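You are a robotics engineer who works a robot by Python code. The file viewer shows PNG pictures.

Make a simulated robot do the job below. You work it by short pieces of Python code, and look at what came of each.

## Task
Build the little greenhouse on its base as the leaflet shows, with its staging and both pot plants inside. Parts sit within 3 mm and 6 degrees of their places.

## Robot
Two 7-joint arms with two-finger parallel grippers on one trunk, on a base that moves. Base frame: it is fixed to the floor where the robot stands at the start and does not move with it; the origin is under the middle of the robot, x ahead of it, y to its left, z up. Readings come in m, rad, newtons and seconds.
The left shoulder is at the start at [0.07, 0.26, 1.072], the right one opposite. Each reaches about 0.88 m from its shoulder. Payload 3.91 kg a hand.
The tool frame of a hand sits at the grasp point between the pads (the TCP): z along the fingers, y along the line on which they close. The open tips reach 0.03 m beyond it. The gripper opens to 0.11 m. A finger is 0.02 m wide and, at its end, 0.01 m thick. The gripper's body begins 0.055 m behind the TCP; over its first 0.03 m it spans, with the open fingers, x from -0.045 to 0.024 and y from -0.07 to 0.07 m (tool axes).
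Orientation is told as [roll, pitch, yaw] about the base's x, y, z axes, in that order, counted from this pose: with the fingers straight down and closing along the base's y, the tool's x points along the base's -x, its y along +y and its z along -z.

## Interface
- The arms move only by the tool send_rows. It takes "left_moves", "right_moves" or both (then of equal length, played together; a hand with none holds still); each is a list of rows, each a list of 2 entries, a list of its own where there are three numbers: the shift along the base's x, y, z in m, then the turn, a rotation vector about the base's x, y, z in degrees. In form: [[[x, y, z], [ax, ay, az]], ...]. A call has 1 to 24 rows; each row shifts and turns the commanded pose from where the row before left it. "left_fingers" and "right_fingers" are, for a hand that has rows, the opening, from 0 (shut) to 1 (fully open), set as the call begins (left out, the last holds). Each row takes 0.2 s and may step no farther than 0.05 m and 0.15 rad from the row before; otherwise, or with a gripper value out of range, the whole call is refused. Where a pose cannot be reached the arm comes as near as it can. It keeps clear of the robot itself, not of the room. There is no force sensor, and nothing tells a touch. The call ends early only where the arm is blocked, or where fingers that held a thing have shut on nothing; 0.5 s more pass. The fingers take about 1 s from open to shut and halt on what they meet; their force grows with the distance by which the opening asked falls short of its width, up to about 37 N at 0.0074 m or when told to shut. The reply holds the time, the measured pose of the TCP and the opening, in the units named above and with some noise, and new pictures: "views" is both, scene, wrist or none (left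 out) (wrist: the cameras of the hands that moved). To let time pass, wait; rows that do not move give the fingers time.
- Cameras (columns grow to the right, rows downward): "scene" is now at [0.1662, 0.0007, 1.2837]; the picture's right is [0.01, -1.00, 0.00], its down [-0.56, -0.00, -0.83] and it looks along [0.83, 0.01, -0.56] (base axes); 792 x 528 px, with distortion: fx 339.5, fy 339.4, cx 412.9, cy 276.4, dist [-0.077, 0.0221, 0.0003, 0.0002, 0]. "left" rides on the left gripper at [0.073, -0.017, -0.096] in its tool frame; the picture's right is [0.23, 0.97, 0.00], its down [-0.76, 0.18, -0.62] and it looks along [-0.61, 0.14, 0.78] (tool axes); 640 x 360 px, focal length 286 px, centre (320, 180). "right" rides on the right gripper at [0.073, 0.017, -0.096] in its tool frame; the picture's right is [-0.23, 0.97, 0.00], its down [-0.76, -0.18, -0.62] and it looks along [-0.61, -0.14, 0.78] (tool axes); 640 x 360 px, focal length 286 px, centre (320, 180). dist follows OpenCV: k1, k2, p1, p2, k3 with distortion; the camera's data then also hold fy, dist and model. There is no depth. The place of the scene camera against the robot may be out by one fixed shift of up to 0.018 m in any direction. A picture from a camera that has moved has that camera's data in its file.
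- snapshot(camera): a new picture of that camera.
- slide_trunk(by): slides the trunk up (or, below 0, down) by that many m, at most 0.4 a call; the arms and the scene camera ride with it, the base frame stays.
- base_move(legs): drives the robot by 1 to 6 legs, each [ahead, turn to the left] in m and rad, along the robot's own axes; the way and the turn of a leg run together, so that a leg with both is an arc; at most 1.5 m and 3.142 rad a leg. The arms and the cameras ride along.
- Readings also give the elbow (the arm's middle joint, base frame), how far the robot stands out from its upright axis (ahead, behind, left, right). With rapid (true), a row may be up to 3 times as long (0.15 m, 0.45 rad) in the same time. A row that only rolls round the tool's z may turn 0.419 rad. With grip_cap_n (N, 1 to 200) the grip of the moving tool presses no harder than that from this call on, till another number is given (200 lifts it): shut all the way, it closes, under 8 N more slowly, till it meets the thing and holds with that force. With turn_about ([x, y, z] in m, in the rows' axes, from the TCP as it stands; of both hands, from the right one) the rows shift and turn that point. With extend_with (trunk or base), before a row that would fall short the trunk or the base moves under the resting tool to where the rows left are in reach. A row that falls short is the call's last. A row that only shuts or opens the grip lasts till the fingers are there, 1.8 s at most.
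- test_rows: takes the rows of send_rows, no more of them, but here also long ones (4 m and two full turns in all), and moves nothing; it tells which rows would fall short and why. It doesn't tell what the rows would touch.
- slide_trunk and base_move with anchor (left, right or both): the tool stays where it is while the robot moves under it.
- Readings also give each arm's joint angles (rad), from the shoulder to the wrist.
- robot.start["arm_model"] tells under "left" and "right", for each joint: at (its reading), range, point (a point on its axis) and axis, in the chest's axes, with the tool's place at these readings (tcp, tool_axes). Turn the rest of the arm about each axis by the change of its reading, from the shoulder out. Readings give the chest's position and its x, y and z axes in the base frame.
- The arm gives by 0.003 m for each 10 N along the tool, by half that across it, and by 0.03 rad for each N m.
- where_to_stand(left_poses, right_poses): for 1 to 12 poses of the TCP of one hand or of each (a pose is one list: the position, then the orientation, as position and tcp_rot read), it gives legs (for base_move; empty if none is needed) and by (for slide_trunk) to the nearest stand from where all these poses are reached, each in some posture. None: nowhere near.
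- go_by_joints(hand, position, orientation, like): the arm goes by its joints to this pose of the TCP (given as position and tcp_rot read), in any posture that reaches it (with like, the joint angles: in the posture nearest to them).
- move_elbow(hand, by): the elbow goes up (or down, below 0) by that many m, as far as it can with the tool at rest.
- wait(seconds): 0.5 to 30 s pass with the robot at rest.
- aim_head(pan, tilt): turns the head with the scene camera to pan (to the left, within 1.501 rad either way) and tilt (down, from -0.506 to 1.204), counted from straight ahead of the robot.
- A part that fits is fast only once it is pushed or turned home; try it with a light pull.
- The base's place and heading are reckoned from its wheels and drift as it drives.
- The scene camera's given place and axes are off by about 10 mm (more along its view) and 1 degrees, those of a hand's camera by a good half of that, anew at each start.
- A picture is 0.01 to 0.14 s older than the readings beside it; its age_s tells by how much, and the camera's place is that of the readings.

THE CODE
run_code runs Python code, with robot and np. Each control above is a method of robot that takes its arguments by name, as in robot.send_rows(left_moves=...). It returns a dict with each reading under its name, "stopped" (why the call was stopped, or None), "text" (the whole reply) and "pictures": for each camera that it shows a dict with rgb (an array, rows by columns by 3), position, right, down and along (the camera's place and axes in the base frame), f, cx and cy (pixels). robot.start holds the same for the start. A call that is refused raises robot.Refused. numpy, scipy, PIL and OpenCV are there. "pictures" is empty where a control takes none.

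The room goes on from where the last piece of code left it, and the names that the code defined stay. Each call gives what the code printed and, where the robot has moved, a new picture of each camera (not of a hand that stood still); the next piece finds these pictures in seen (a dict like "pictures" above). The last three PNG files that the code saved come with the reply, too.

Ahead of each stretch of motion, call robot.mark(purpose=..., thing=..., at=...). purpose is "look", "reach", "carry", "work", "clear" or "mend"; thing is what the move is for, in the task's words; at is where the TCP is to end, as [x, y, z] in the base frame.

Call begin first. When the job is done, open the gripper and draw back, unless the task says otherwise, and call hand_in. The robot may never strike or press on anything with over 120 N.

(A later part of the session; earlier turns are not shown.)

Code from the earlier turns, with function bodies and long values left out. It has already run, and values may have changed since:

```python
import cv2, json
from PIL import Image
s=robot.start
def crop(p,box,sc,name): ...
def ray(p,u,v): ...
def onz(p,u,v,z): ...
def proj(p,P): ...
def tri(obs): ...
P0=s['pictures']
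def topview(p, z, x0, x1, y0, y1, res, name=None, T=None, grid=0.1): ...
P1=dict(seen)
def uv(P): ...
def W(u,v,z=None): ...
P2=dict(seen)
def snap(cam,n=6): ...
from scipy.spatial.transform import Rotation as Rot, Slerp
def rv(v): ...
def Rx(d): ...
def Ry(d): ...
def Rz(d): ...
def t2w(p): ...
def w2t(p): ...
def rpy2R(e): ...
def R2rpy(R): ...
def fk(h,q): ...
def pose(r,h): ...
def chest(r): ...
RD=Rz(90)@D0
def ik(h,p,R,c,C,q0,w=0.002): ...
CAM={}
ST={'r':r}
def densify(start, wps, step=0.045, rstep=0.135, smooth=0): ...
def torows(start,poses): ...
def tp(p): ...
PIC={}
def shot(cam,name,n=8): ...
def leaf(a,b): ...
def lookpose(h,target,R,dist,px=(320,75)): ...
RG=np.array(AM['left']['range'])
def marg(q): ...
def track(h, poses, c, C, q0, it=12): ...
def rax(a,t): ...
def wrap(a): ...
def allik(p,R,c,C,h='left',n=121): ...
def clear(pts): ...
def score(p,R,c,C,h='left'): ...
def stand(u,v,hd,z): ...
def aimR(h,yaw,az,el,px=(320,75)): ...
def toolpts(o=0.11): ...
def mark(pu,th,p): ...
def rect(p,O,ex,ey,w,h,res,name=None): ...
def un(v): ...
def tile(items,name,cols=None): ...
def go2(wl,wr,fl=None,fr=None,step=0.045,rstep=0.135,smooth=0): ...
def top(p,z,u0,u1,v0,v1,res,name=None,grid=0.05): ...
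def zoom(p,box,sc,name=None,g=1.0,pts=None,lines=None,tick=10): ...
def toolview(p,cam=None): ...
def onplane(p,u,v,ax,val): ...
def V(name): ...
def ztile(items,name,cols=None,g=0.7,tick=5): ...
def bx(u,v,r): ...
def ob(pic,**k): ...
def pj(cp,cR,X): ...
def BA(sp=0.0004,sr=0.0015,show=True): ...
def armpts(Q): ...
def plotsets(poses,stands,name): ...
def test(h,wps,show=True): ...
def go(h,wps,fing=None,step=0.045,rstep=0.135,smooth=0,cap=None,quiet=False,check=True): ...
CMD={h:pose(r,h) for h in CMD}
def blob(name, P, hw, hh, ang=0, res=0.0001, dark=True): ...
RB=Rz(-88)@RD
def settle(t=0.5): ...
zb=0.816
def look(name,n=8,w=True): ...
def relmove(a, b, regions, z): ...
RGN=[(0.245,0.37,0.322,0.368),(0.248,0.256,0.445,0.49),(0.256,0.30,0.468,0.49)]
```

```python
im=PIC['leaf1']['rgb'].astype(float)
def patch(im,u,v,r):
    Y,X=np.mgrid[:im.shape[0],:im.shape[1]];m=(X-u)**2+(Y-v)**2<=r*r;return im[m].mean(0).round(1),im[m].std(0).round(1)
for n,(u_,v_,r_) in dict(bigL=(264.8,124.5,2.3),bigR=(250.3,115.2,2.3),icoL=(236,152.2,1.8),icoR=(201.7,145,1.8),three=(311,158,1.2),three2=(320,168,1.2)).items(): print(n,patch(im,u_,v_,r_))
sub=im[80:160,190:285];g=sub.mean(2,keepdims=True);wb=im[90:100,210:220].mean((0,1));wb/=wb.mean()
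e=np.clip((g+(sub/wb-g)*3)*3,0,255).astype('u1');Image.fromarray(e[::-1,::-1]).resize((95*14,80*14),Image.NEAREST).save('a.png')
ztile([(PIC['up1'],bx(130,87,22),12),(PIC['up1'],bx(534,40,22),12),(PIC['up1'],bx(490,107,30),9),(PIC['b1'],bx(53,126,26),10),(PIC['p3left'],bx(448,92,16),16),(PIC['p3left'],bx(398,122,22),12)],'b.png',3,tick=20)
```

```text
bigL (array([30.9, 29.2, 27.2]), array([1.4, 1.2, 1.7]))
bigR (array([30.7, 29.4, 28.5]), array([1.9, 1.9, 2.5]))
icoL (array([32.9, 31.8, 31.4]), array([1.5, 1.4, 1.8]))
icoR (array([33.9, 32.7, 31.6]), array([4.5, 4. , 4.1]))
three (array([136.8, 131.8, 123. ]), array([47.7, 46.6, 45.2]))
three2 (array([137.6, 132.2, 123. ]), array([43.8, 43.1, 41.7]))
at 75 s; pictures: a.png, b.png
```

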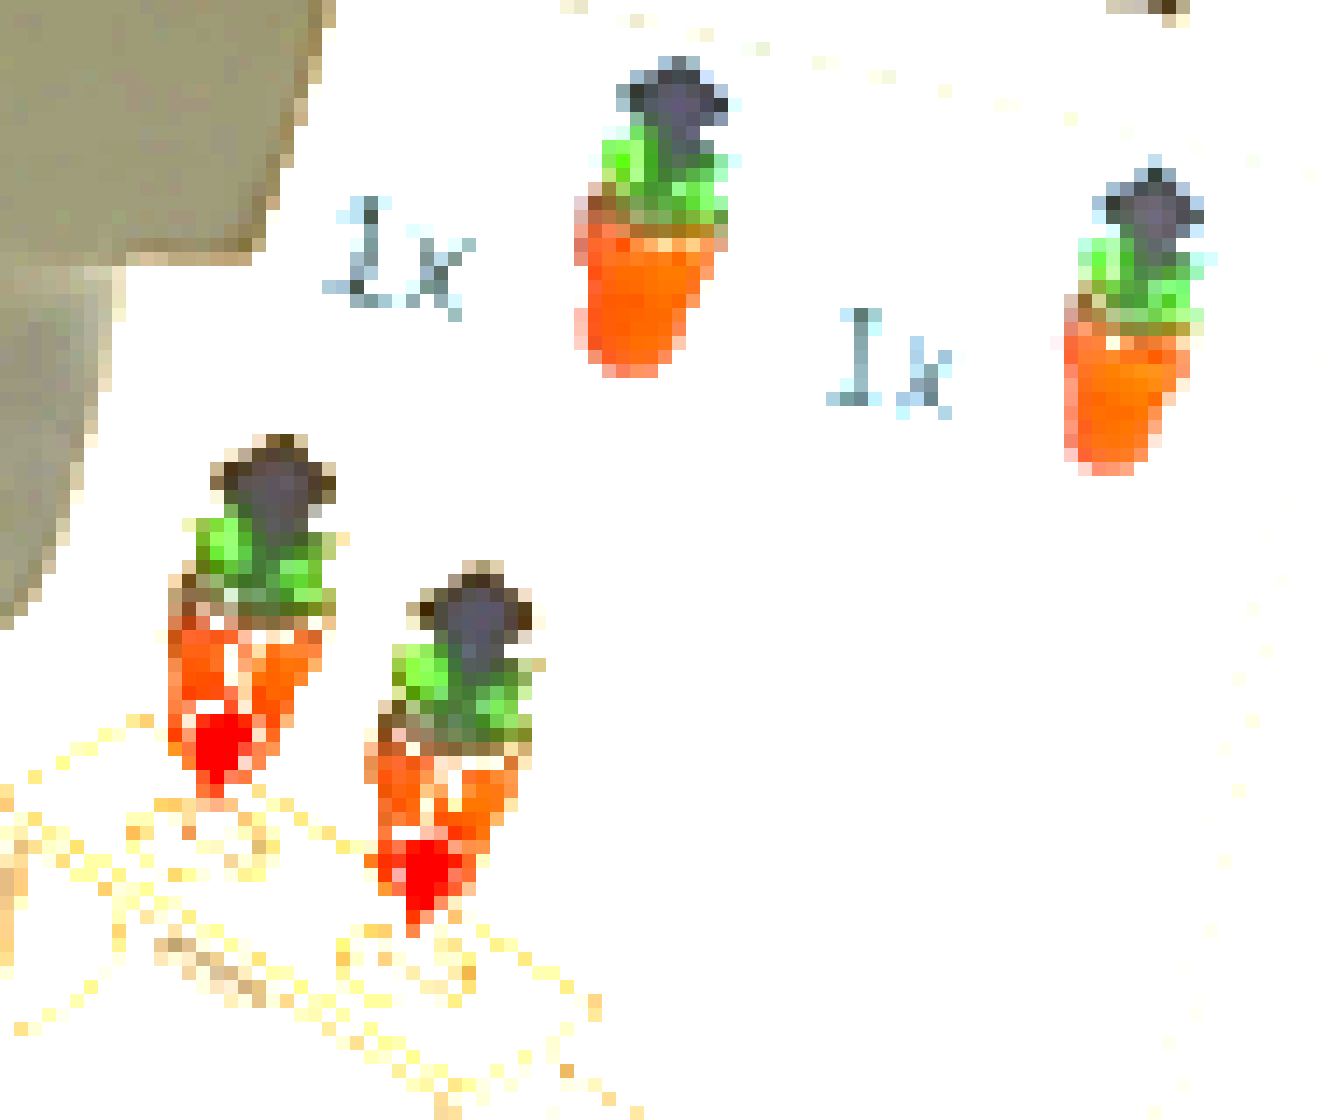

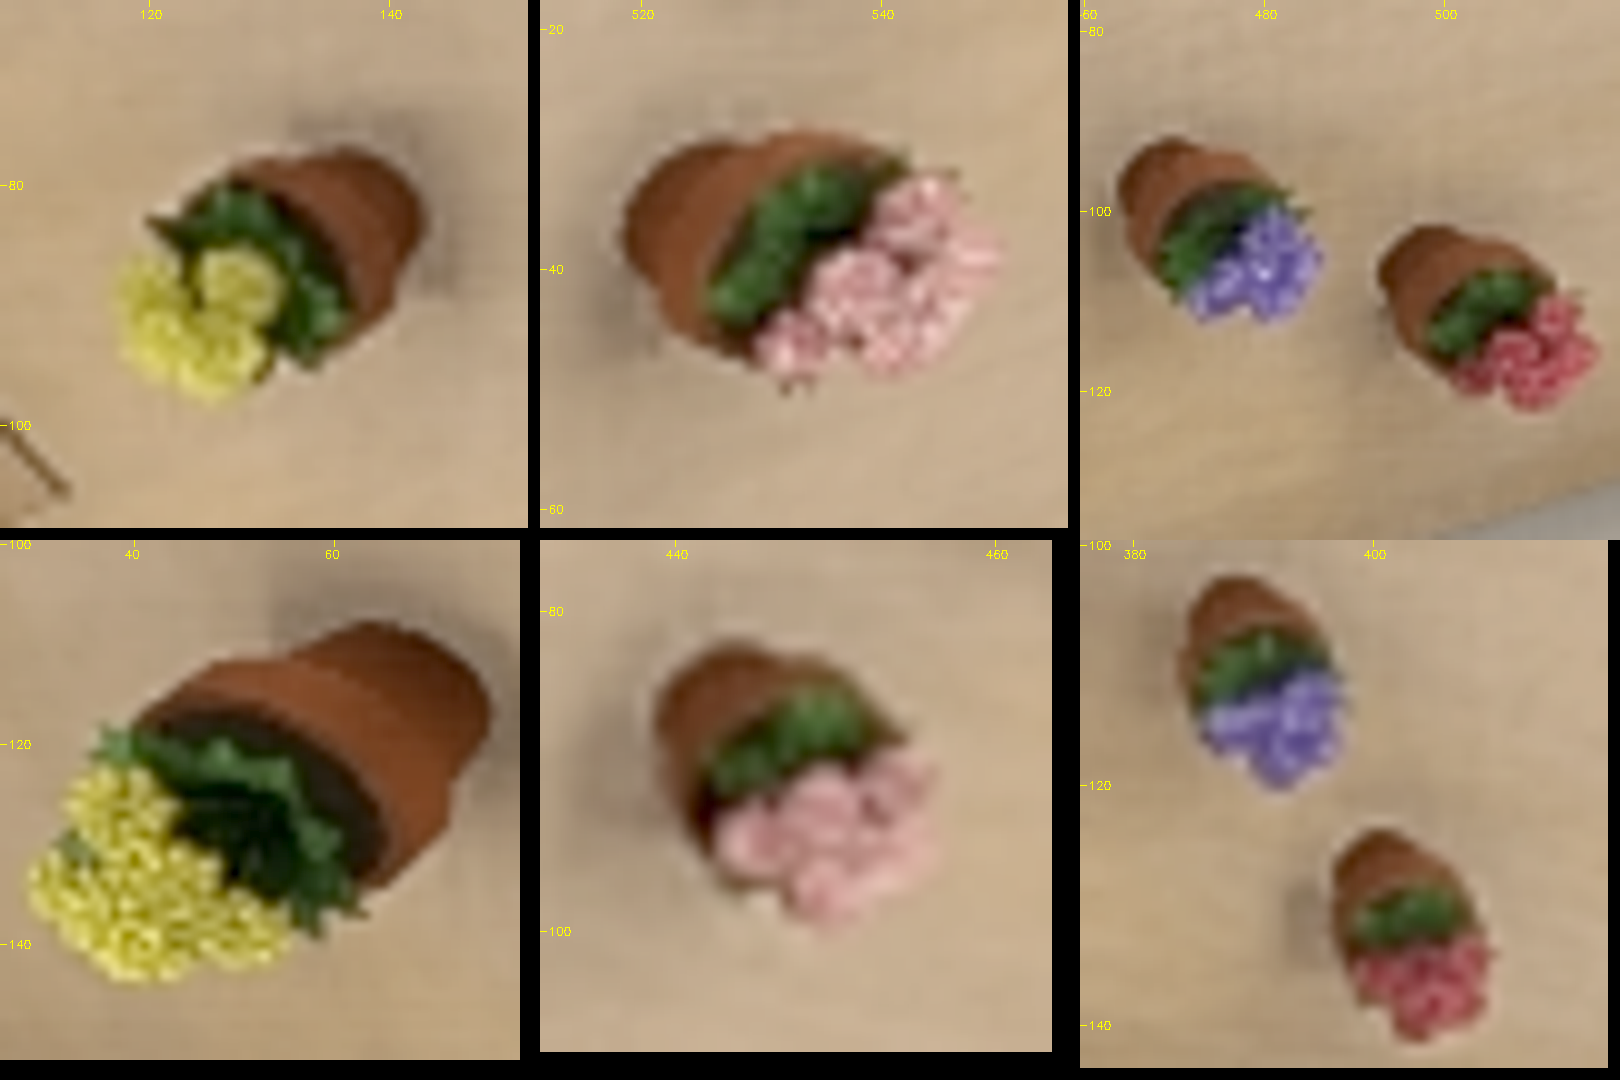

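```python
PIC['p3left']['cmd']=PIC['p3left']['tool']
for k,P_,rd in(('P0l',P0,s),):
    PIC[k]=tp(P_['left']);PIC[k]['cam']='left';PIC[k]['cmd']=pose(rd,'left')
def face(p,P,w=0.07,res=0.00018):
    d=un(np.array(P)-p['position']);e1=un(np.cross(d,[0,0,1]));e2=np.cross(e1,d)
    im=rect(p,np.array(P)-w/2*e1-w/2*e2,e1,e2,w,w,res);im=(255*(im/255.)**0.7).astype('u1').copy()
    cv2.putText(im,'from az %.0f el %.0f'%(np.degrees(np.arctan2(-d[1],-d[0])),np.degrees(np.arcsin(-d[2]))),(5,15),0,0.5,(255,255,0));return im
def grid(ims,cols,name):
    h=max(i.shape[0] for i in ims);w=max(i.shape[1] for i in ims);o=Image.new('RGB',(w*cols,h*int(np.ceil(len(ims)/cols))))
    for k,i in enumerate(ims): o.paste(Image.fromarray(i),((k%cols)*w,(k//cols)*h))
    o.save(name)
F=lambda p,u,v:face(p,onz(p,u,v,0.832))
ims=[F(V('up1'),130,87),F(V('b1'),53,126),F(PIC['sc5'],292,309.5),F(PIC['sc4'],467,232),
     F(V('up1'),475,102),F(V('p1'),327,135),F(V('p3left'),391,111),F(tp(P0['scene']),374,272),
     F(V('up1'),534,39),F(V('p1'),438,15),F(V('p3left'),448,91),F(tp(P0['scene']),369.5,302)]
grid(ims,4,'a.png')
grid([F(V('P0l'),215,199),F(V('P0l'),253,197),F(V('P0l'),215,135),F(tp(P1['left']),245,130),F(tp(P1['left']),272,130),F(tp(P1['left']),247,79),F(tp(P2['left']),415,113),F(tp(P2['left']),444,102),F(tp(P2['left']),414,57)],3,'b.png')
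```

```text
at 75 s; pictures: a.png, b.png
```

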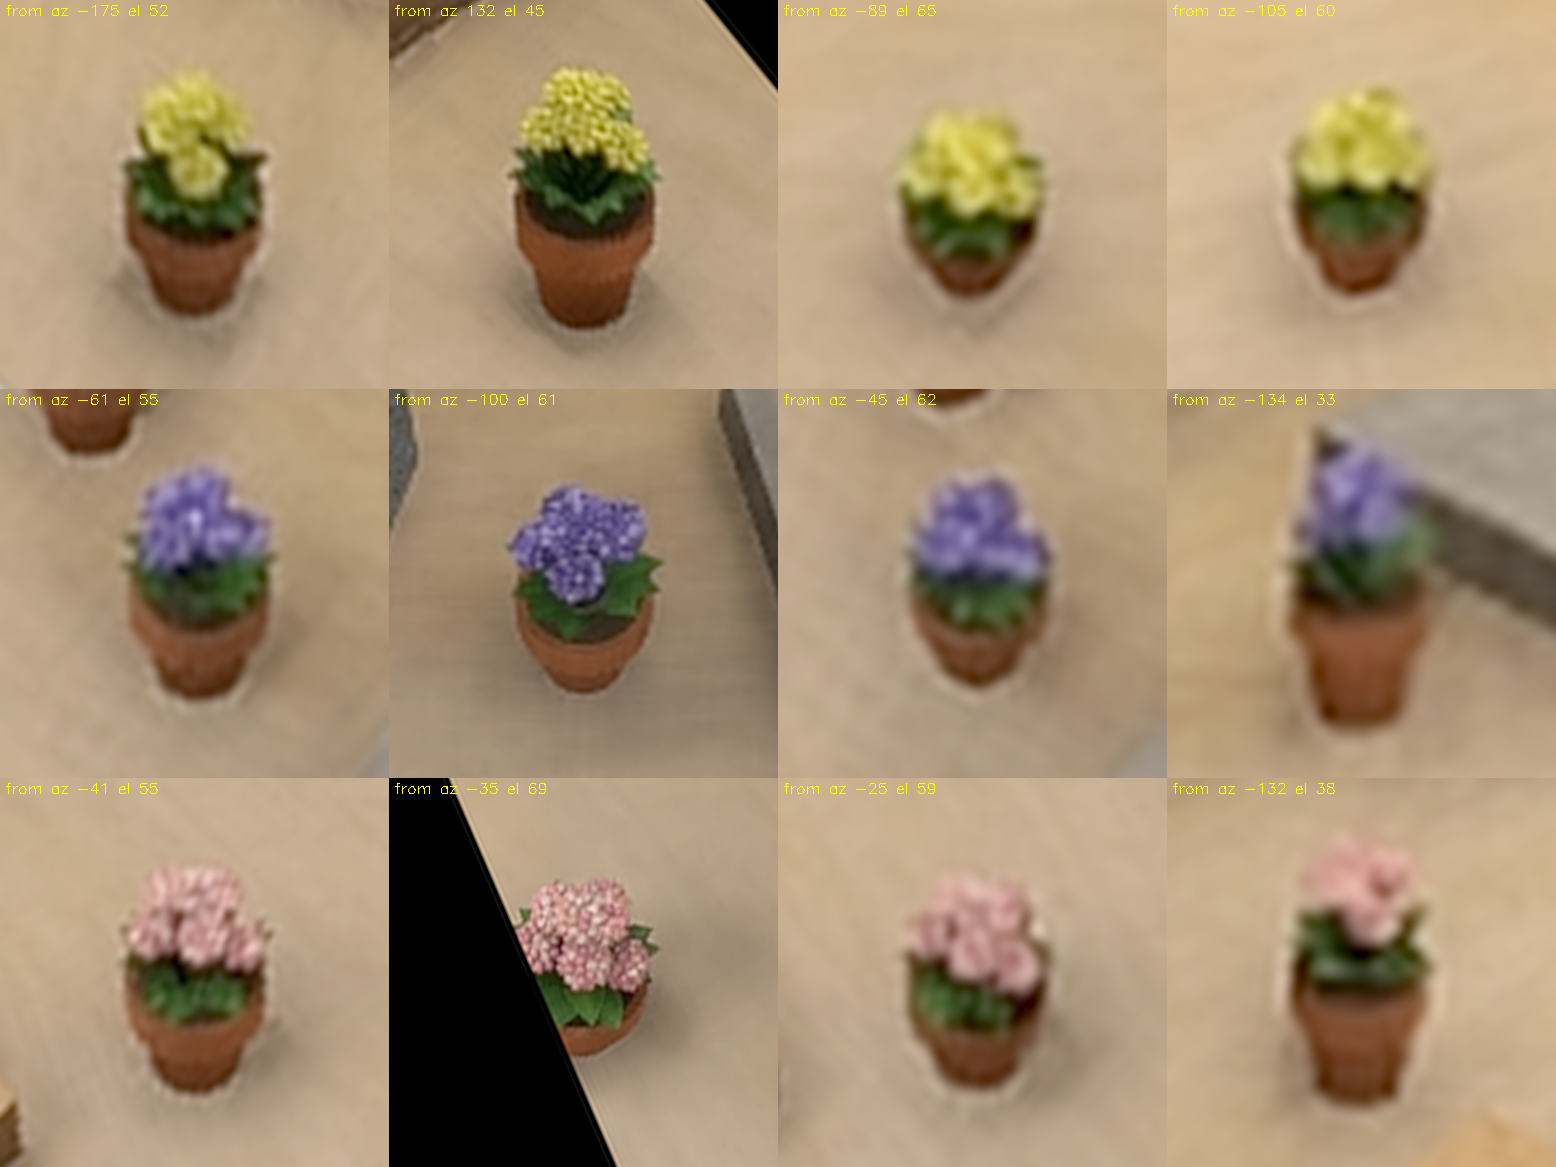

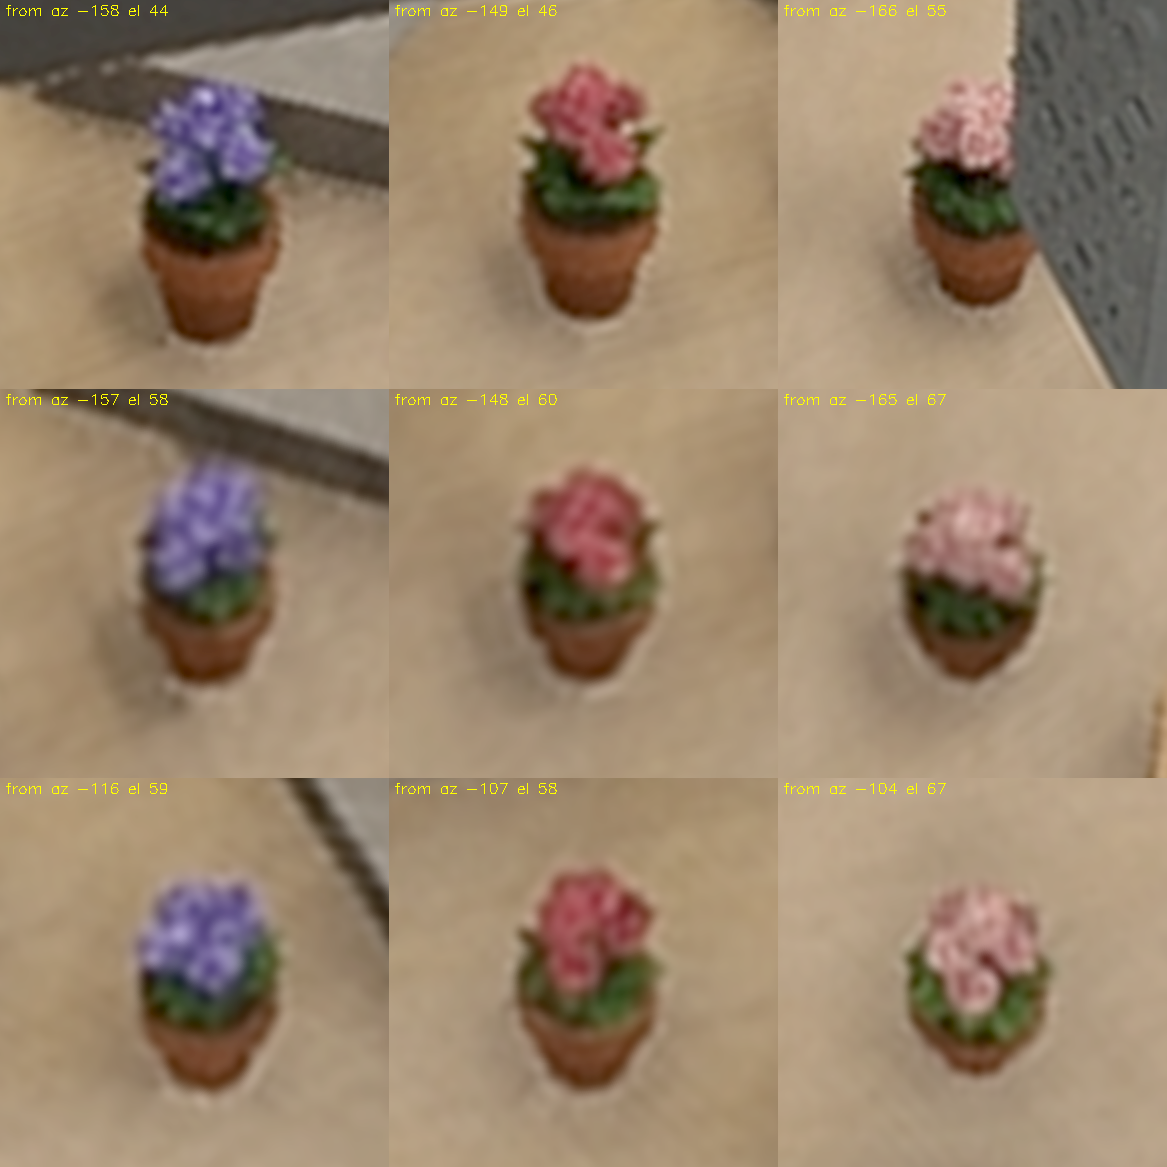

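```python
p=shot('scene','sc7',60)
GBL=np.array([0.886,0.2093,0.7915]);GTL=np.array([0.8887,0.3666,1.0388])
im=rect(p,GBL,np.array([1.,0,0]),un(GTL-GBL),0.42,0.29,0.00027);Image.fromarray((255*(im/255.)**0.7).astype('u1')).save('a.png')
sub=PIC['leaf1']['rgb'][100:160,190:285].astype(float)
Image.fromarray(np.clip((sub-15)*7,0,255).astype('u1')[::-1,::-1]).resize((95*15,60*15),Image.NEAREST).save('b.png')
```

```text
at 75 s; pictures: a.png, b.png
```

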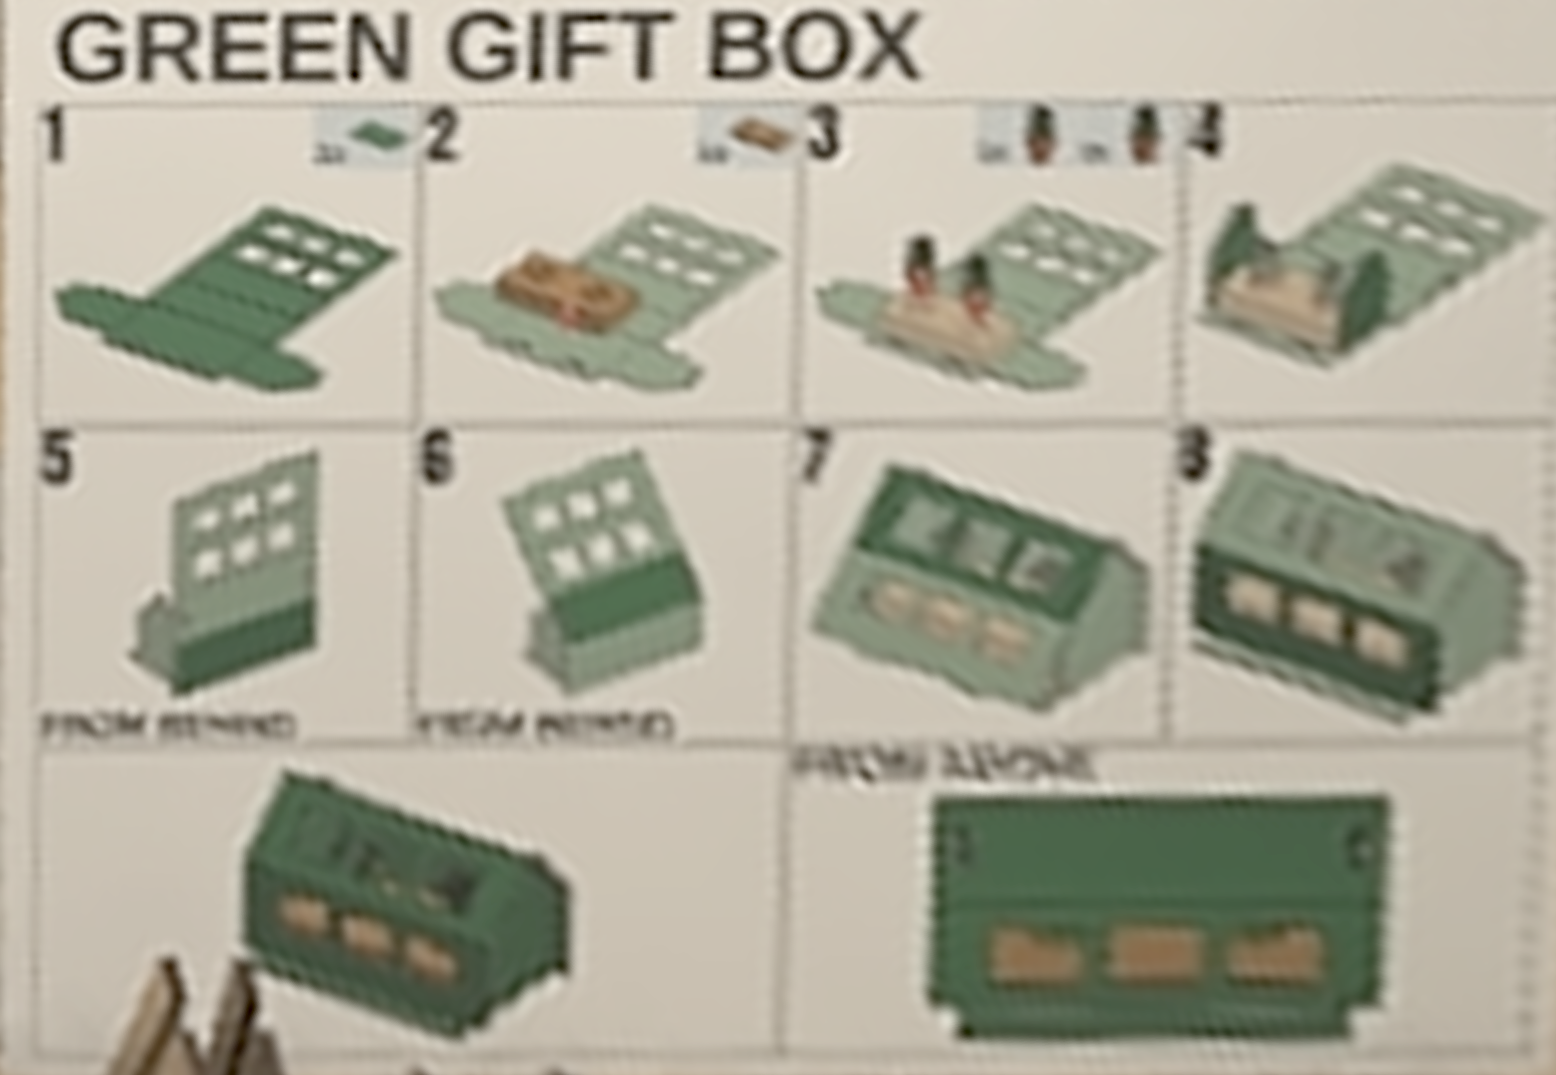

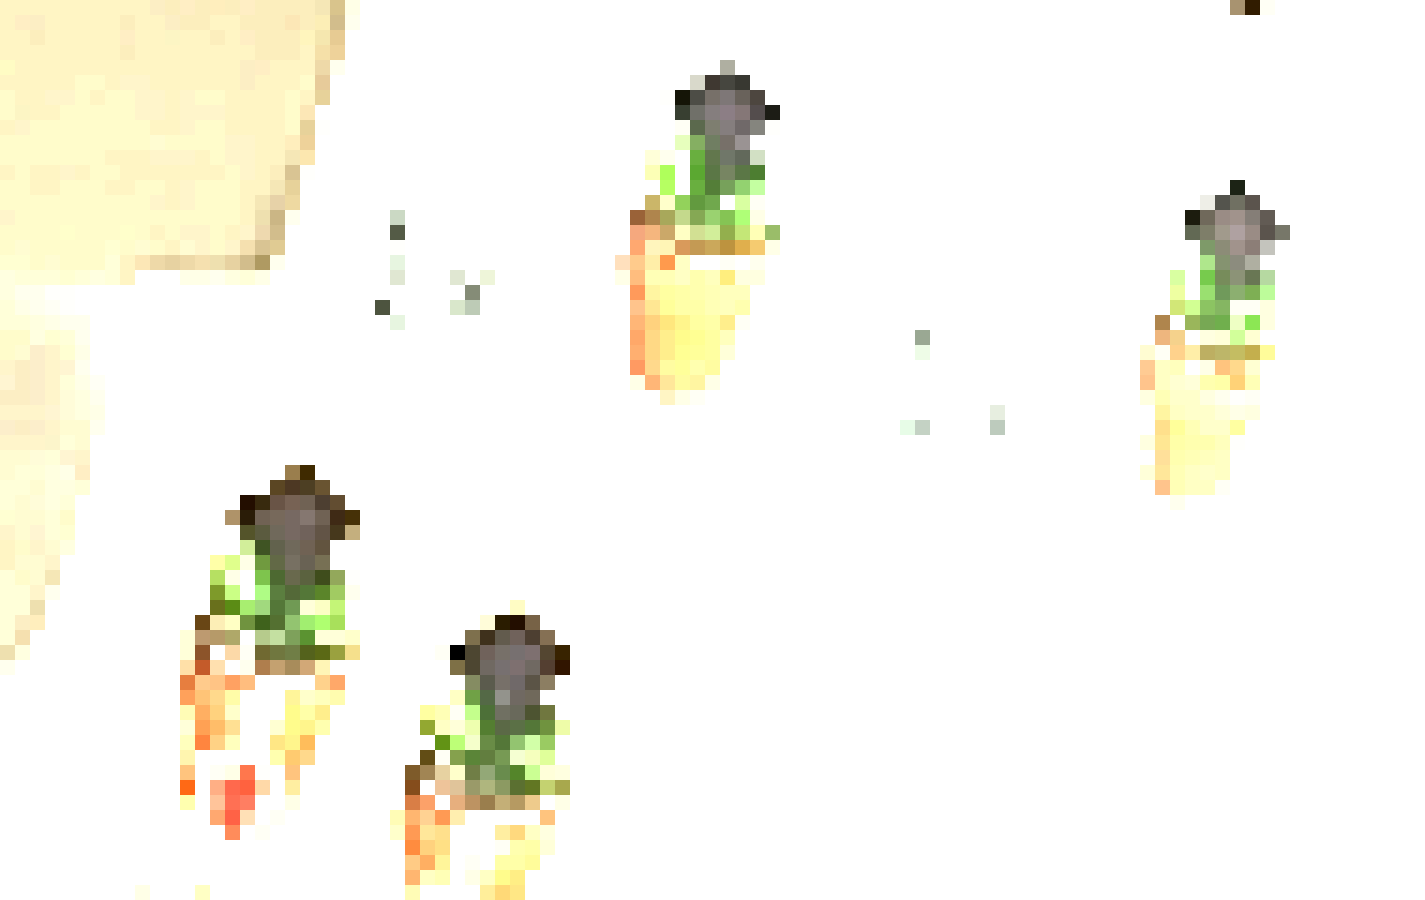

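```python
c,C=chest(ST['r']);q0=np.array(ST['r']['left_joint angles'])
# leaflet corners in the present frame, from the head picture and the earlier relation to the base
print('base in up1',onz(V('up1'),422,133,zb),onz(V('up1'),409,87.5,zb))
print('TR',tri([(V('up1'),167,185.5),(V('leaf1'),67.5,157)]))
print('potL',tri([(V('up1'),278.3,66.5),(V('leaf1'),264.8,124.5)]),'potR',tri([(V('up1'),268.7,69),(V('leaf1'),250.3,115.2)]))
print('x34',tri([(V('leaf2'),175,182),(V('leaf1'),210,26.5)]),'x23',tri([(V('up1'),304,0),(V('leaf1'),353,39)]))
zoom(V('leaf1'),(60,0,380,190),5,'a.png',g=0.8,pts=[leaf(1,1),leaf(0.5,0.55),leaf(0.75,0.55)]);zoom(V('up1'),(150,0,470,190),5,'b.png',g=0.8,pts=[leaf(1,1),leaf(0.5,1)]);
```

```text
base in up1 [0.2604 0.4544 0.816 ] [0.2637 0.3569 0.816 ]
TR (array([0.5615, 0.2448, 1.0637]), [0.0012, 0.0012])
potL (array([0.4027, 0.1934, 1.0158]), [0.0004, 0.0004]) potR (array([0.4139, 0.1923, 1.0125]), [0.0009, 0.0009])
x34 (array([0.4646, 0.1727, 0.962 ]), [0.0005, 0.0005]) x23 (array([0.3613, 0.1583, 0.9585]), [0.0001, 0.0001])
at 75 s; pictures: a.png, b.png
```

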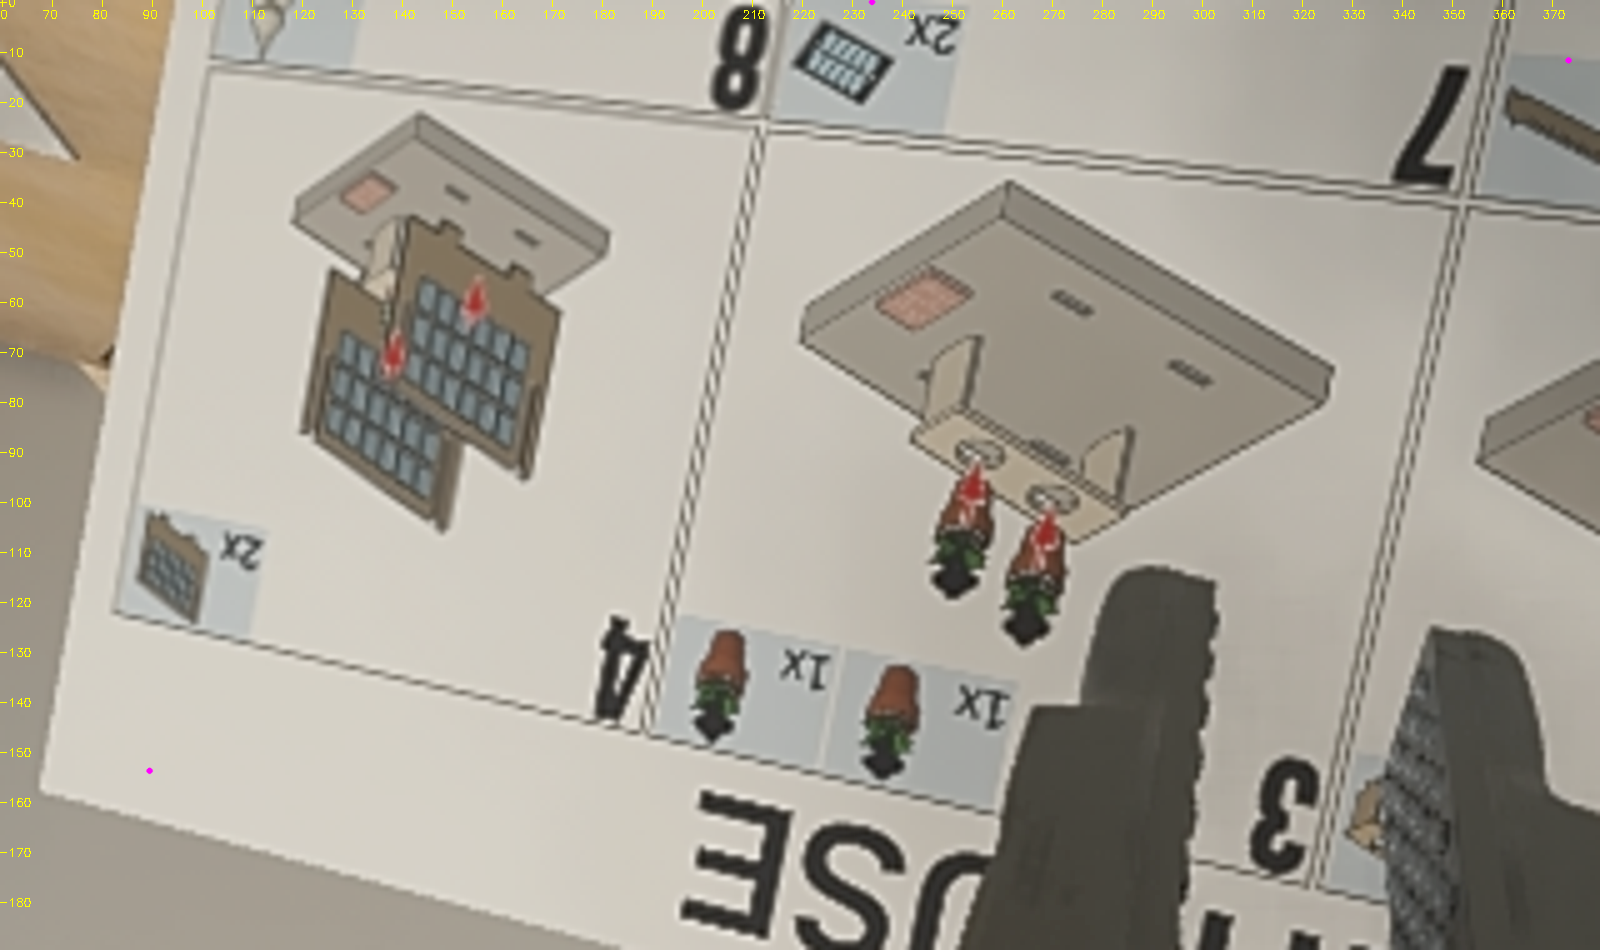

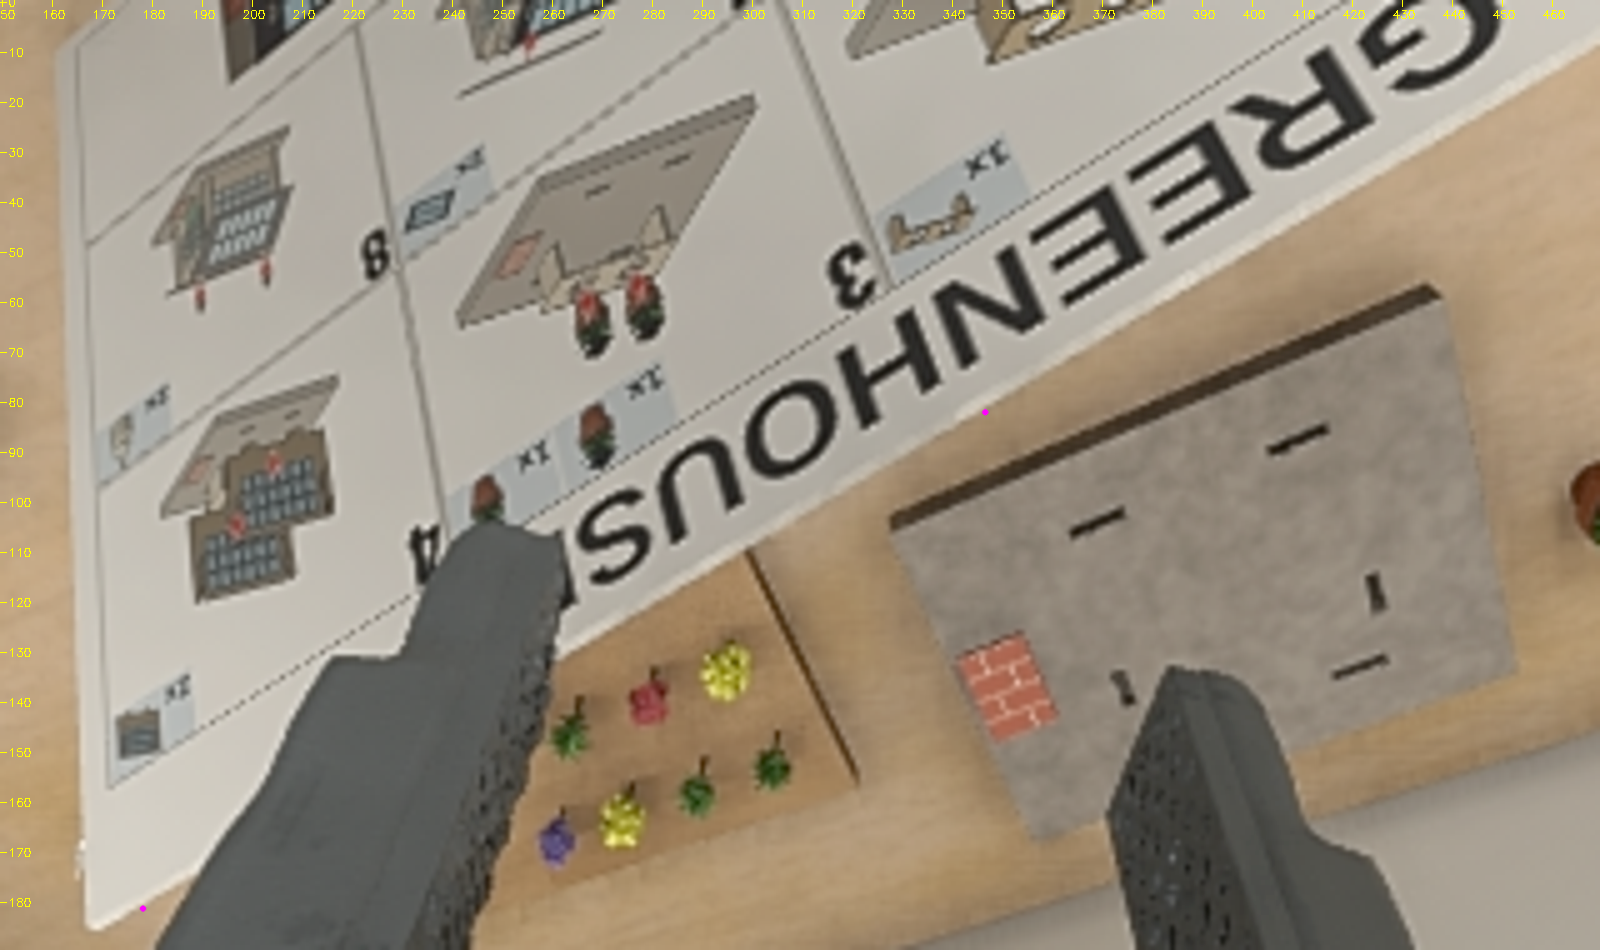

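```python
TRn=np.array([0.5615,0.241,1.064]);ex=un([0.99,0.142,0]);ey=un([-0.142*0.465,0.99*0.465,0.885]);nl=np.cross(ex,ey)
BL=TRn-0.428*ex-0.30*ey;BR=BL+0.428*ex;TL=BL+0.30*ey
print([(np.array(x)-BL)@nl for x in((0.403,0.189,1.016),(0.4646,0.169,0.962))],BL,TL)
def onleaf(p,u,v,sh=np.array([0,0.004,0])):
    o,d=ray(p,u,v);return o+d*((BL+sh-o)@nl)/(d@nl)-sh
TG=np.array([onleaf(V('leaf1'),*x) for x in((264.8,124.5),(250.3,115.2),(236,152.2),(201.7,145),(137,65))]);print(TG)
def boxpts(x0,x1,y0,y1,z0,z1,st=0.012):
    g=[np.linspace(a,b,max(2,int(np.ceil((b-a)/st))+1)) for a,b in((x0,x1),(y0,y1),(z0,z1))]
    P=np.stack(np.meshgrid(*g),-1).reshape(-1,3);m=np.zeros(len(P),bool)
    for k in range(3): m|=(P[:,k]==g[k][0])|(P[:,k]==g[k][-1])
    return P[m]
def hand(o,st=0.012):
    L=[boxpts(-0.045,0.024,-0.054,0.054,-0.07,-0.052,st),boxpts(-0.045,0.03,-0.06,0.06,-0.11,-0.07,st),boxpts(-0.04,0.04,-0.04,0.04,-0.24,-0.11,0.02),boxpts(0.06,0.105,-0.04,0.005,-0.13,-0.082,st)]
    for sy in(-1,1):
        L+=[boxpts(-0.01,0.01,*sorted((sy*o/2,sy*(o/2+0.01))),0,0.03,st),boxpts(-0.011,0.011,*sorted((sy*o/2,sy*(o/2+0.0155))),-0.052,0,st)]
    return np.concatenate(L)
def leafdist(P):
    d=(P-BL)@np.stack([ex,ey,nl],1);return np.sqrt(np.clip(np.maximum(-d[:,0],d[:,0]-0.428),0,None)**2+np.clip(np.maximum(-d[:,1],d[:,1]-0.30),0,None)**2+d[:,2]**2).min()
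OBS=np.array([leaf(a,b) for a in np.linspace(0,1,15) for b in(1,0.85,0.7,0.55)]+[[u,0.355,1.045] for u in np.linspace(0.885,1.3,12)]+[[u,0.52,1.03] for u in np.linspace(-0.07,-0.5,10)])
HP=hand(0.005);rng=np.random.default_rng(1);cp,cR=CAM['left']
def free(U): return (U[:,0]>8)&(U[:,0]<632)&(U[:,1]>10)&(U[:,1]<170+0.157*U[:,0])&~((np.abs(U[:,0]-324)<50)&(U[:,1]>105))
def cands(TG,nl,dist,N=25000):
    out=[];T_=TG.mean(0);e1=un(np.cross([0,0,1],nl));e2=np.cross(nl,e1)
    for R in Rot.random(N,random_state=2).as_matrix():
        if R[2,2]>-0.2: continue
        px=np.array([rng.uniform(60,580),rng.uniform(50,200)]);d=R@cR@un([(px[0]-320)/286,(px[1]-180)/286,1])
        if -d@nl<0.7: continue
        for D in(0.06,0.075,0.09,0.105,0.12,0.135,0.15):
            t_=T_-D*d-R@cp
            if not free(pj(t_+R@cp,R@cR,TG)).all(): continue
            if dist(t_+HP@R.T)>0.02:
                U=pj(t_+R@cp,R@cR,np.array([T_,T_+0.001*e1,T_+0.001*e2]));out.append((np.sqrt(abs(np.linalg.det(U[1:]-U[0]))),t_,R,D));break
    out.sort(key=lambda x:-x[0]);return out
cs=cands(TG[:4],nl,leafdist);print(len(cs));good=[]
for res_,t_,R,D in cs[:500]:
    Q,pts=allik(t_,R,c,C,n=41)
    if not len(Q): continue
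    m=np.minimum(np.minimum(Q-RG[:,0],RG[:,1]-Q).min(1),clear(pts)*5);m[(Q[:,2]>0)]=-1;i=np.argmax(m)
    if m[i]>0.08: good.append((res_,t_,R,D,Q[i]));print(len(good)-1,round(res_,2),D,t_,'z',R[:,2].round(2),'x',R[:,0].round(2),round(m[i],2),Q[i].round(2))
    if len(good)>25: break
```

```text
[np.float64(0.0033155922545273333), np.float64(0.003463252126001091)] [0.1576 0.0421 0.7984] [0.1378 0.1802 1.064 ]
[[0.4042 0.192  1.0141]
 [0.4165 0.1916 1.0102]
 [0.4193 0.2048 1.0343]
 [0.447  0.2089 1.0345]
 [0.5204 0.196  0.9904]]
286
0 2.66 0.135 [0.4377 0.1135 1.0312] z [ 0.88  0.09 -0.47] x [0.42 0.32 0.85] 0.15 [-0.84  1.36 -1.57  2.28  1.32  0.5  -2.63]
at 75 s; pictures: none, as the robot has not moved
```

```python
cs=cands(TG[:4],nl,leafdist,N=150000);print(len(cs))
def feas(cs,c_,C_,h='left',n=10,mm=0.08):
    good=[]
    for res_,t_,R,D in cs:
        Q,pts=allik(t_,R,c_,C_,h,n=41)
        if not len(Q): continue
        m=np.minimum(np.minimum(Q-RG[:,0],RG[:,1]-Q).min(1),clear(pts)*5);m[(Q[:,2]>0)|(Q[:,0]<0.3)]=-1;i=np.argmax(m)
        if m[i]>mm: good.append((res_,t_,R,D,Q[i]));print(len(good)-1,round(res_,2),D,t_,'z',R[:,2].round(2),'x',R[:,0].round(2),round(m[i],2),Q[i].round(2))
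        if len(good)>=n: break
    return good
print('as is');g0=feas(cs,c,C,mm=0.05)
print('high');g1=feas(cs,c+[0,0,0.06],C)
```

```text
1593
as is
0 2.77 0.135 [0.4094 0.1166 1.0198] z [-0.94 -0.03 -0.33] x [-0.32  0.33  0.89] 0.05 [ 1.13  0.4  -2.46  2.46 -1.32  0.16  2.7 ]
1 2.71 0.135 [0.4619 0.1613 1.0938] z [ 0.85 -0.02 -0.52] x [-0.48 -0.44 -0.76] 0.06 [ 1.13  2.41 -2.49  2.46  0.    0.44  0.86]
2 2.66 0.15 [0.4251 0.1042 1.0158] z [-0.94  0.2  -0.29] x [-0.13  0.56  0.82] 0.07 [ 1.04  0.14 -2.46  2.44 -1.39  0.22  2.61]
3 2.64 0.135 [0.4426 0.1297 0.9936] z [-0.9   0.14 -0.42] x [-0.34  0.37  0.86] 0.07 [ 1.12  0.25 -2.46  2.42 -1.39  0.11  2.71]
4 2.61 0.15 [0.4288 0.1026 1.0247] z [-0.92 -0.21 -0.33] x [-0.37  0.19  0.91] 0.07 [ 1.23  0.47 -2.48  2.44 -1.17  0.24  2.75]
5 2.56 0.15 [0.4608 0.2009 1.1112] z [ 0.89  0.16 -0.44] x [-0.05 -0.9  -0.43] 0.07 [ 1.18  2.47 -2.5   2.43  0.15  0.48  1.63]
6 2.54 0.15 [0.4364 0.2508 1.1078] z [ 0.75  0.41 -0.51] x [ 0.38 -0.91 -0.17] 0.06 [ 1.18  2.5  -2.5   2.45  0.29  0.24  2.12]
7 2.53 0.15 [0.4557 0.1832 1.1121] z [ 0.91  0.09 -0.4 ] x [-0.18 -0.79 -0.58] 0.06 [ 1.19  2.49 -2.5   2.4   0.07  0.58  1.37]
8 2.49 0.15 [0.4292 0.1074 1.0255] z [-0.95 -0.02 -0.31] x [-0.3   0.41  0.86] 0.06 [ 1.18  0.31 -2.48  2.46 -1.25  0.23  2.65]
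9 2.47 0.15 [0.4673 0.1875 1.1051] z [ 0.85 -0.   -0.53] x [-0.29 -0.84 -0.45] 0.05 [ 1.11  2.4  -2.37  2.46  0.    0.42  1.51]
high
0 2.97 0.135 [0.454  0.1161 1.0015] z [-0.81 -0.17 -0.56] x [-0.58  0.25  0.77] 0.16 [ 1.13  0.51 -2.4   2.29 -1.25 -0.02  2.52]
1 2.92 0.135 [0.425  0.1143 1.0063] z [-0.85 -0.02 -0.52] x [-0.51  0.29  0.81] 0.11 [ 1.05  0.41 -2.46  2.33 -1.32 -0.08  2.64]
2 2.88 0.135 [0.431  0.1165 1.0059] z [-0.76 -0.05 -0.65] x [-0.64  0.23  0.73] 0.09 [ 1.07  0.48 -2.43  2.42 -1.32 -0.25  2.73]
3 2.79 0.15 [0.4561 0.1061 1.0094] z [-0.76 -0.11 -0.64] x [-0.64  0.2   0.74] 0.12 [ 1.13  0.45 -2.41  2.4  -1.25 -0.14  2.72]
4 2.73 0.15 [0.4388 0.1021 1.0142] z [-0.81 -0.24 -0.53] x [-0.56  0.06  0.83] 0.18 [ 1.1   0.58 -2.36  2.33 -1.25 -0.01  2.73]
5 2.73 0.135 [0.4275 0.1151 1.0198] z [-0.8  -0.16 -0.57] x [-0.59  0.33  0.74] 0.12 [ 1.13  0.55 -2.44  2.39 -1.25 -0.11  2.5 ]
6 2.73 0.135 [0.4677 0.1305 1.0603] z [ 0.57 -0.32 -0.76] x [-0.81 -0.36 -0.46] 0.08 [ 0.84  1.84 -2.45  2.43  0.15  0.02  0.92]
7 2.67 0.135 [0.4211 0.1184 1.0181] z [-0.88 -0.13 -0.46] x [-0.48  0.27  0.83] 0.15 [ 1.08  0.52 -2.41  2.3  -1.32  0.02  2.55]
8 2.66 0.15 [0.4218 0.1042 1.0183] z [-0.88 -0.09 -0.47] x [-0.48  0.17  0.86] 0.15 [ 1.05  0.45 -2.41  2.33 -1.32 -0.01  2.75]
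9 2.61 0.15 [0.4288 0.1026 1.0247] z [-0.92 -0.21 -0.33] x [-0.37  0.19  0.91] 0.15 [ 1.05  0.51 -2.37  2.22 -1.32  0.21  2.6 ]
at 75 s; pictures: none, as the robot has not moved
```

```python
GBL=onz(V('s1'),269,1.5,0.803);gey=np.array([0,0.465,0.885]);gex=np.array([1.,0,0]);gn=np.cross(gex,gey)
o,d=ray(V('s1'),404,85.5);GTL=o+d*((GBL-o)@gn)/(d@gn);print(GBL,GTL,(GTL-GBL)@gey,onz(V('s1'),251,200,0.803),onz(V('s2'),66,48,0.803))
def gdist(P):
    d=(P-GBL)@np.stack([gex,gey,gn],1);return np.sqrt(np.clip(np.maximum(-d[:,0],d[:,0]-0.428),0,None)**2+np.clip(np.maximum(-d[:,1],d[:,1]-0.305),0,None)**2+d[:,2]**2).min()-0.005
gp=lambda x,y:GBL+gex*(x*0.00027)+gey*(0.29-y*0.00027)
GT=np.array([gp(920,248),gp(975,265),gp(1262,255),gp(1330,272),gp(1050,570),gp(1410,552)])
cpL,cRL=cp,cR;cp,cR=CAM['right']
def free(U): 
    U=U*[-1,1]+[640,0];return (U[:,0]>15)&(U[:,0]<625)&(U[:,1]>15)&(U[:,1]<165+0.157*U[:,0])&~((np.abs(U[:,0]-324)<55)&(U[:,1]>105))
cs=cands(GT[:4],gn,gdist,N=40000);print(len(cs));g2=feas(cs,c,C,'right',n=25,mm=0.15);print(ST['r']['right_joint angles'])
```

```text
[0.8806 0.2046 0.803 ] [0.8759 0.3502 1.0802] 0.3130172361343617 [1.289  0.2014 0.803 ] [0.8812 0.2026 0.803 ]
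34
0 2.6 0.135 [1.1839 0.2312 0.9881] z [ 0.9   0.15 -0.41] x [0.31 0.42 0.85] 0.22 [ 1.05 -0.18 -1.65  0.76  0.   -1.4  -1.63]
1 2.56 0.135 [1.2161 0.2319 1.0037] z [ 0.5   0.12 -0.86] x [0.53 0.74 0.42] 0.22 [ 1.06 -0.19 -0.8   0.63 -0.44 -1.28 -2.23]
2 2.4 0.15 [1.2069 0.2744 1.0671] z [ 0.65  0.56 -0.51] x [ 0.08 -0.72 -0.69] 0.46 [ 1.14  0.05 -1.4   1.11 -0.22 -1.02  0.93]
3 2.37 0.15 [1.1999 0.2311 0.9919] z [ 0.78  0.41 -0.48] x [0.36 0.33 0.87] 0.43 [ 1.06  0.03 -1.61  1.06  0.   -1.18 -1.57]
4 2.36 0.15 [1.1511 0.2728 1.0599] z [-0.3   0.92 -0.26] x [-0.06 -0.29 -0.96] 0.61 [ 1.18  0.2  -1.62  0.91 -0.07  0.46  1.33]
5 2.33 0.15 [1.2122 0.2629 1.0563] z [ 0.62  0.5  -0.6 ] x [-0.23 -0.61 -0.75] 0.45 [ 1.14  0.04 -1.31  1.07 -0.44 -1.02  1.34]
6 2.31 0.135 [1.1994 0.2441 1.005 ] z [ 0.71  0.25 -0.66] x [0.38 0.65 0.66] 0.31 [ 1.04 -0.09 -1.23  0.88 -0.29 -1.25 -1.95]
7 2.28 0.15 [1.2015 0.2322 1.0088] z [ 0.77  0.48 -0.43] x [0.05 0.62 0.79] 0.47 [ 1.07  0.07 -1.64  1.13  0.15 -1.16 -2.1 ]
8 2.27 0.135 [1.2099 0.2494 1.0107] z [ 0.72  0.38 -0.58] x [0.13 0.74 0.66] 0.39 [ 1.07 -0.01 -1.39  0.97 -0.22 -1.14 -2.1 ]
9 2.17 0.15 [1.1907 0.2302 1.0227] z [ 0.76  0.33 -0.56] x [0.06 0.82 0.57] 0.42 [ 1.04  0.02 -1.39  1.12 -0.15 -1.32 -2.3 ]
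10 2.13 0.15 [1.1416 0.253  1.0242] z [-0.42  0.7  -0.57] x [-0.01  0.63  0.78] 0.5 [ 1.35  0.1  -1.91  0.76 -0.29  0.64 -1.63]
11 2.1 0.15 [1.196  0.2443 1.0056] z [ 0.31  0.73 -0.61] x [-0.2   0.68  0.7 ] 0.61 [ 1.15  0.21 -1.51  1.16 -0.37 -0.52 -2.11]
12 2.08 0.15 [1.1942 0.2532 1.0499] z [ 0.8   0.3  -0.52] x [-0.29 -0.56 -0.78] 0.34 [ 1.1  -0.06 -1.4   1.02 -0.15 -1.34  1.26]
13 2.06 0.15 [1.2018 0.245  1.0032] z [ 0.25  0.29 -0.92] x [-0.75 -0.54 -0.38] 0.23 [ 1.11 -0.17 -0.59  0.53 -0.73 -1.07  1.28]
14 2.06 0.15 [1.2017 0.262  1.041 ] z [ 0.46  0.86 -0.22] x [ 0.32 -0.39 -0.86] 0.6 [ 1.13  0.19 -1.8   1.16  0.37 -0.56  0.9 ]
15 2.01 0.15 [1.1863 0.2429 1.0137] z [ 0.63  0.46 -0.63] x [0.17 0.71 0.68] 0.45 [ 1.04  0.05 -1.3   1.13 -0.37 -1.12 -2.  ]
16 2.0 0.15 [1.1973 0.2439 1.0203] z [ 0.41  0.54 -0.73] x [-0.18  0.84  0.52] 0.49 [ 1.06  0.09 -1.12  1.07 -0.66 -0.86 -2.35]
17 1.99 0.15 [1.1949 0.2497 1.0121] z [ 0.75  0.59 -0.3 ] x [-0.09  0.54  0.84] 0.45 [ 1.09  0.05 -1.82  1.08  0.37 -1.04 -2.14]
18 1.94 0.15 [1.1884 0.2489 1.0135] z [-0.01  0.64 -0.77] x [-0.15  0.76  0.63] 0.51 [ 1.33  0.11 -1.64  0.86 -0.66  0.02 -1.92]
19 1.93 0.15 [1.2033 0.251  1.024 ] z [ 0.65  0.48 -0.59] x [0.02 0.76 0.65] 0.45 [ 1.08  0.05 -1.35  1.09 -0.29 -1.07 -2.16]
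20 1.91 0.15 [1.1502 0.2554 1.0272] z [-0.31  0.56 -0.77] x [-0.11  0.79  0.61] 0.39 [ 1.47 -0.01 -2.09  0.71 -0.44  0.61 -1.55]
21 1.9 0.15 [1.1897 0.2501 1.0186] z [ 0.64  0.71 -0.3 ] x [-0.56  0.69  0.46] 0.49 [ 1.26  0.09 -2.07  1.19  0.22 -0.95 -2.39]
22 1.89 0.15 [1.1944 0.2475 1.0236] z [ 0.71  0.21 -0.67] x [0.41 0.65 0.64] 0.28 [ 1.05 -0.12 -1.18  0.88 -0.29 -1.33 -1.99]
23 1.83 0.15 [1.2031 0.2587 1.0289] z [ 0.75  0.43 -0.5 ] x [0.06 0.72 0.69] 0.39 [ 1.08 -0.01 -1.46  1.02 -0.07 -1.16 -2.18]
[2.623, 1.0, -2.124, 2.416, -1.431, 0.62, -3.012]
at 75 s; pictures: none, as the robot has not moved
```

```python
cp,cR=cpL,cRL
_,t_,RGf,_,_=g2[11]
wp=[((1.15,-0.02,1.2),Slerp([0,1],Rot.from_matrix([CMD['right'][1],RGf]))(0.7).as_matrix()),(t_+0.06*gn,RGf),(t_,RGf)]
ps_=densify(CMD['right'],wp,smooth=1)
print(min(gdist(p+HP*[1,-1,1]@R.T) for p,R in ps_),len(ps_))
if test('right',wp+[(t_-0.08*gey+[0.01,0,0],RGf)]):
    mark('look','pot plants on the leaflets',t_)
    go('right',wp,fing=0.0,smooth=1);ST['r']=robot.wait(seconds=0.5);shot('right','g1',60)
    zoom(V('g1'),(100,0,540,200),3.7,'a.png',g=0.6,tick=20,pts=GT);
```

```text
0.020339927875706 18
every row is in reach
right cmd [1.196  0.2443 1.0056] err mm [-1.6  0.1  5.2] deg [-0.17  0.21  0.34] open 0.0 q [1.391, 0.169, -1.984, 1.19, -0.262, -0.426, -1.686] elb [ 1.14 -0.16  1.29] chest z 1.3659
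at 80 s; pictures: scene, right, a.png
```

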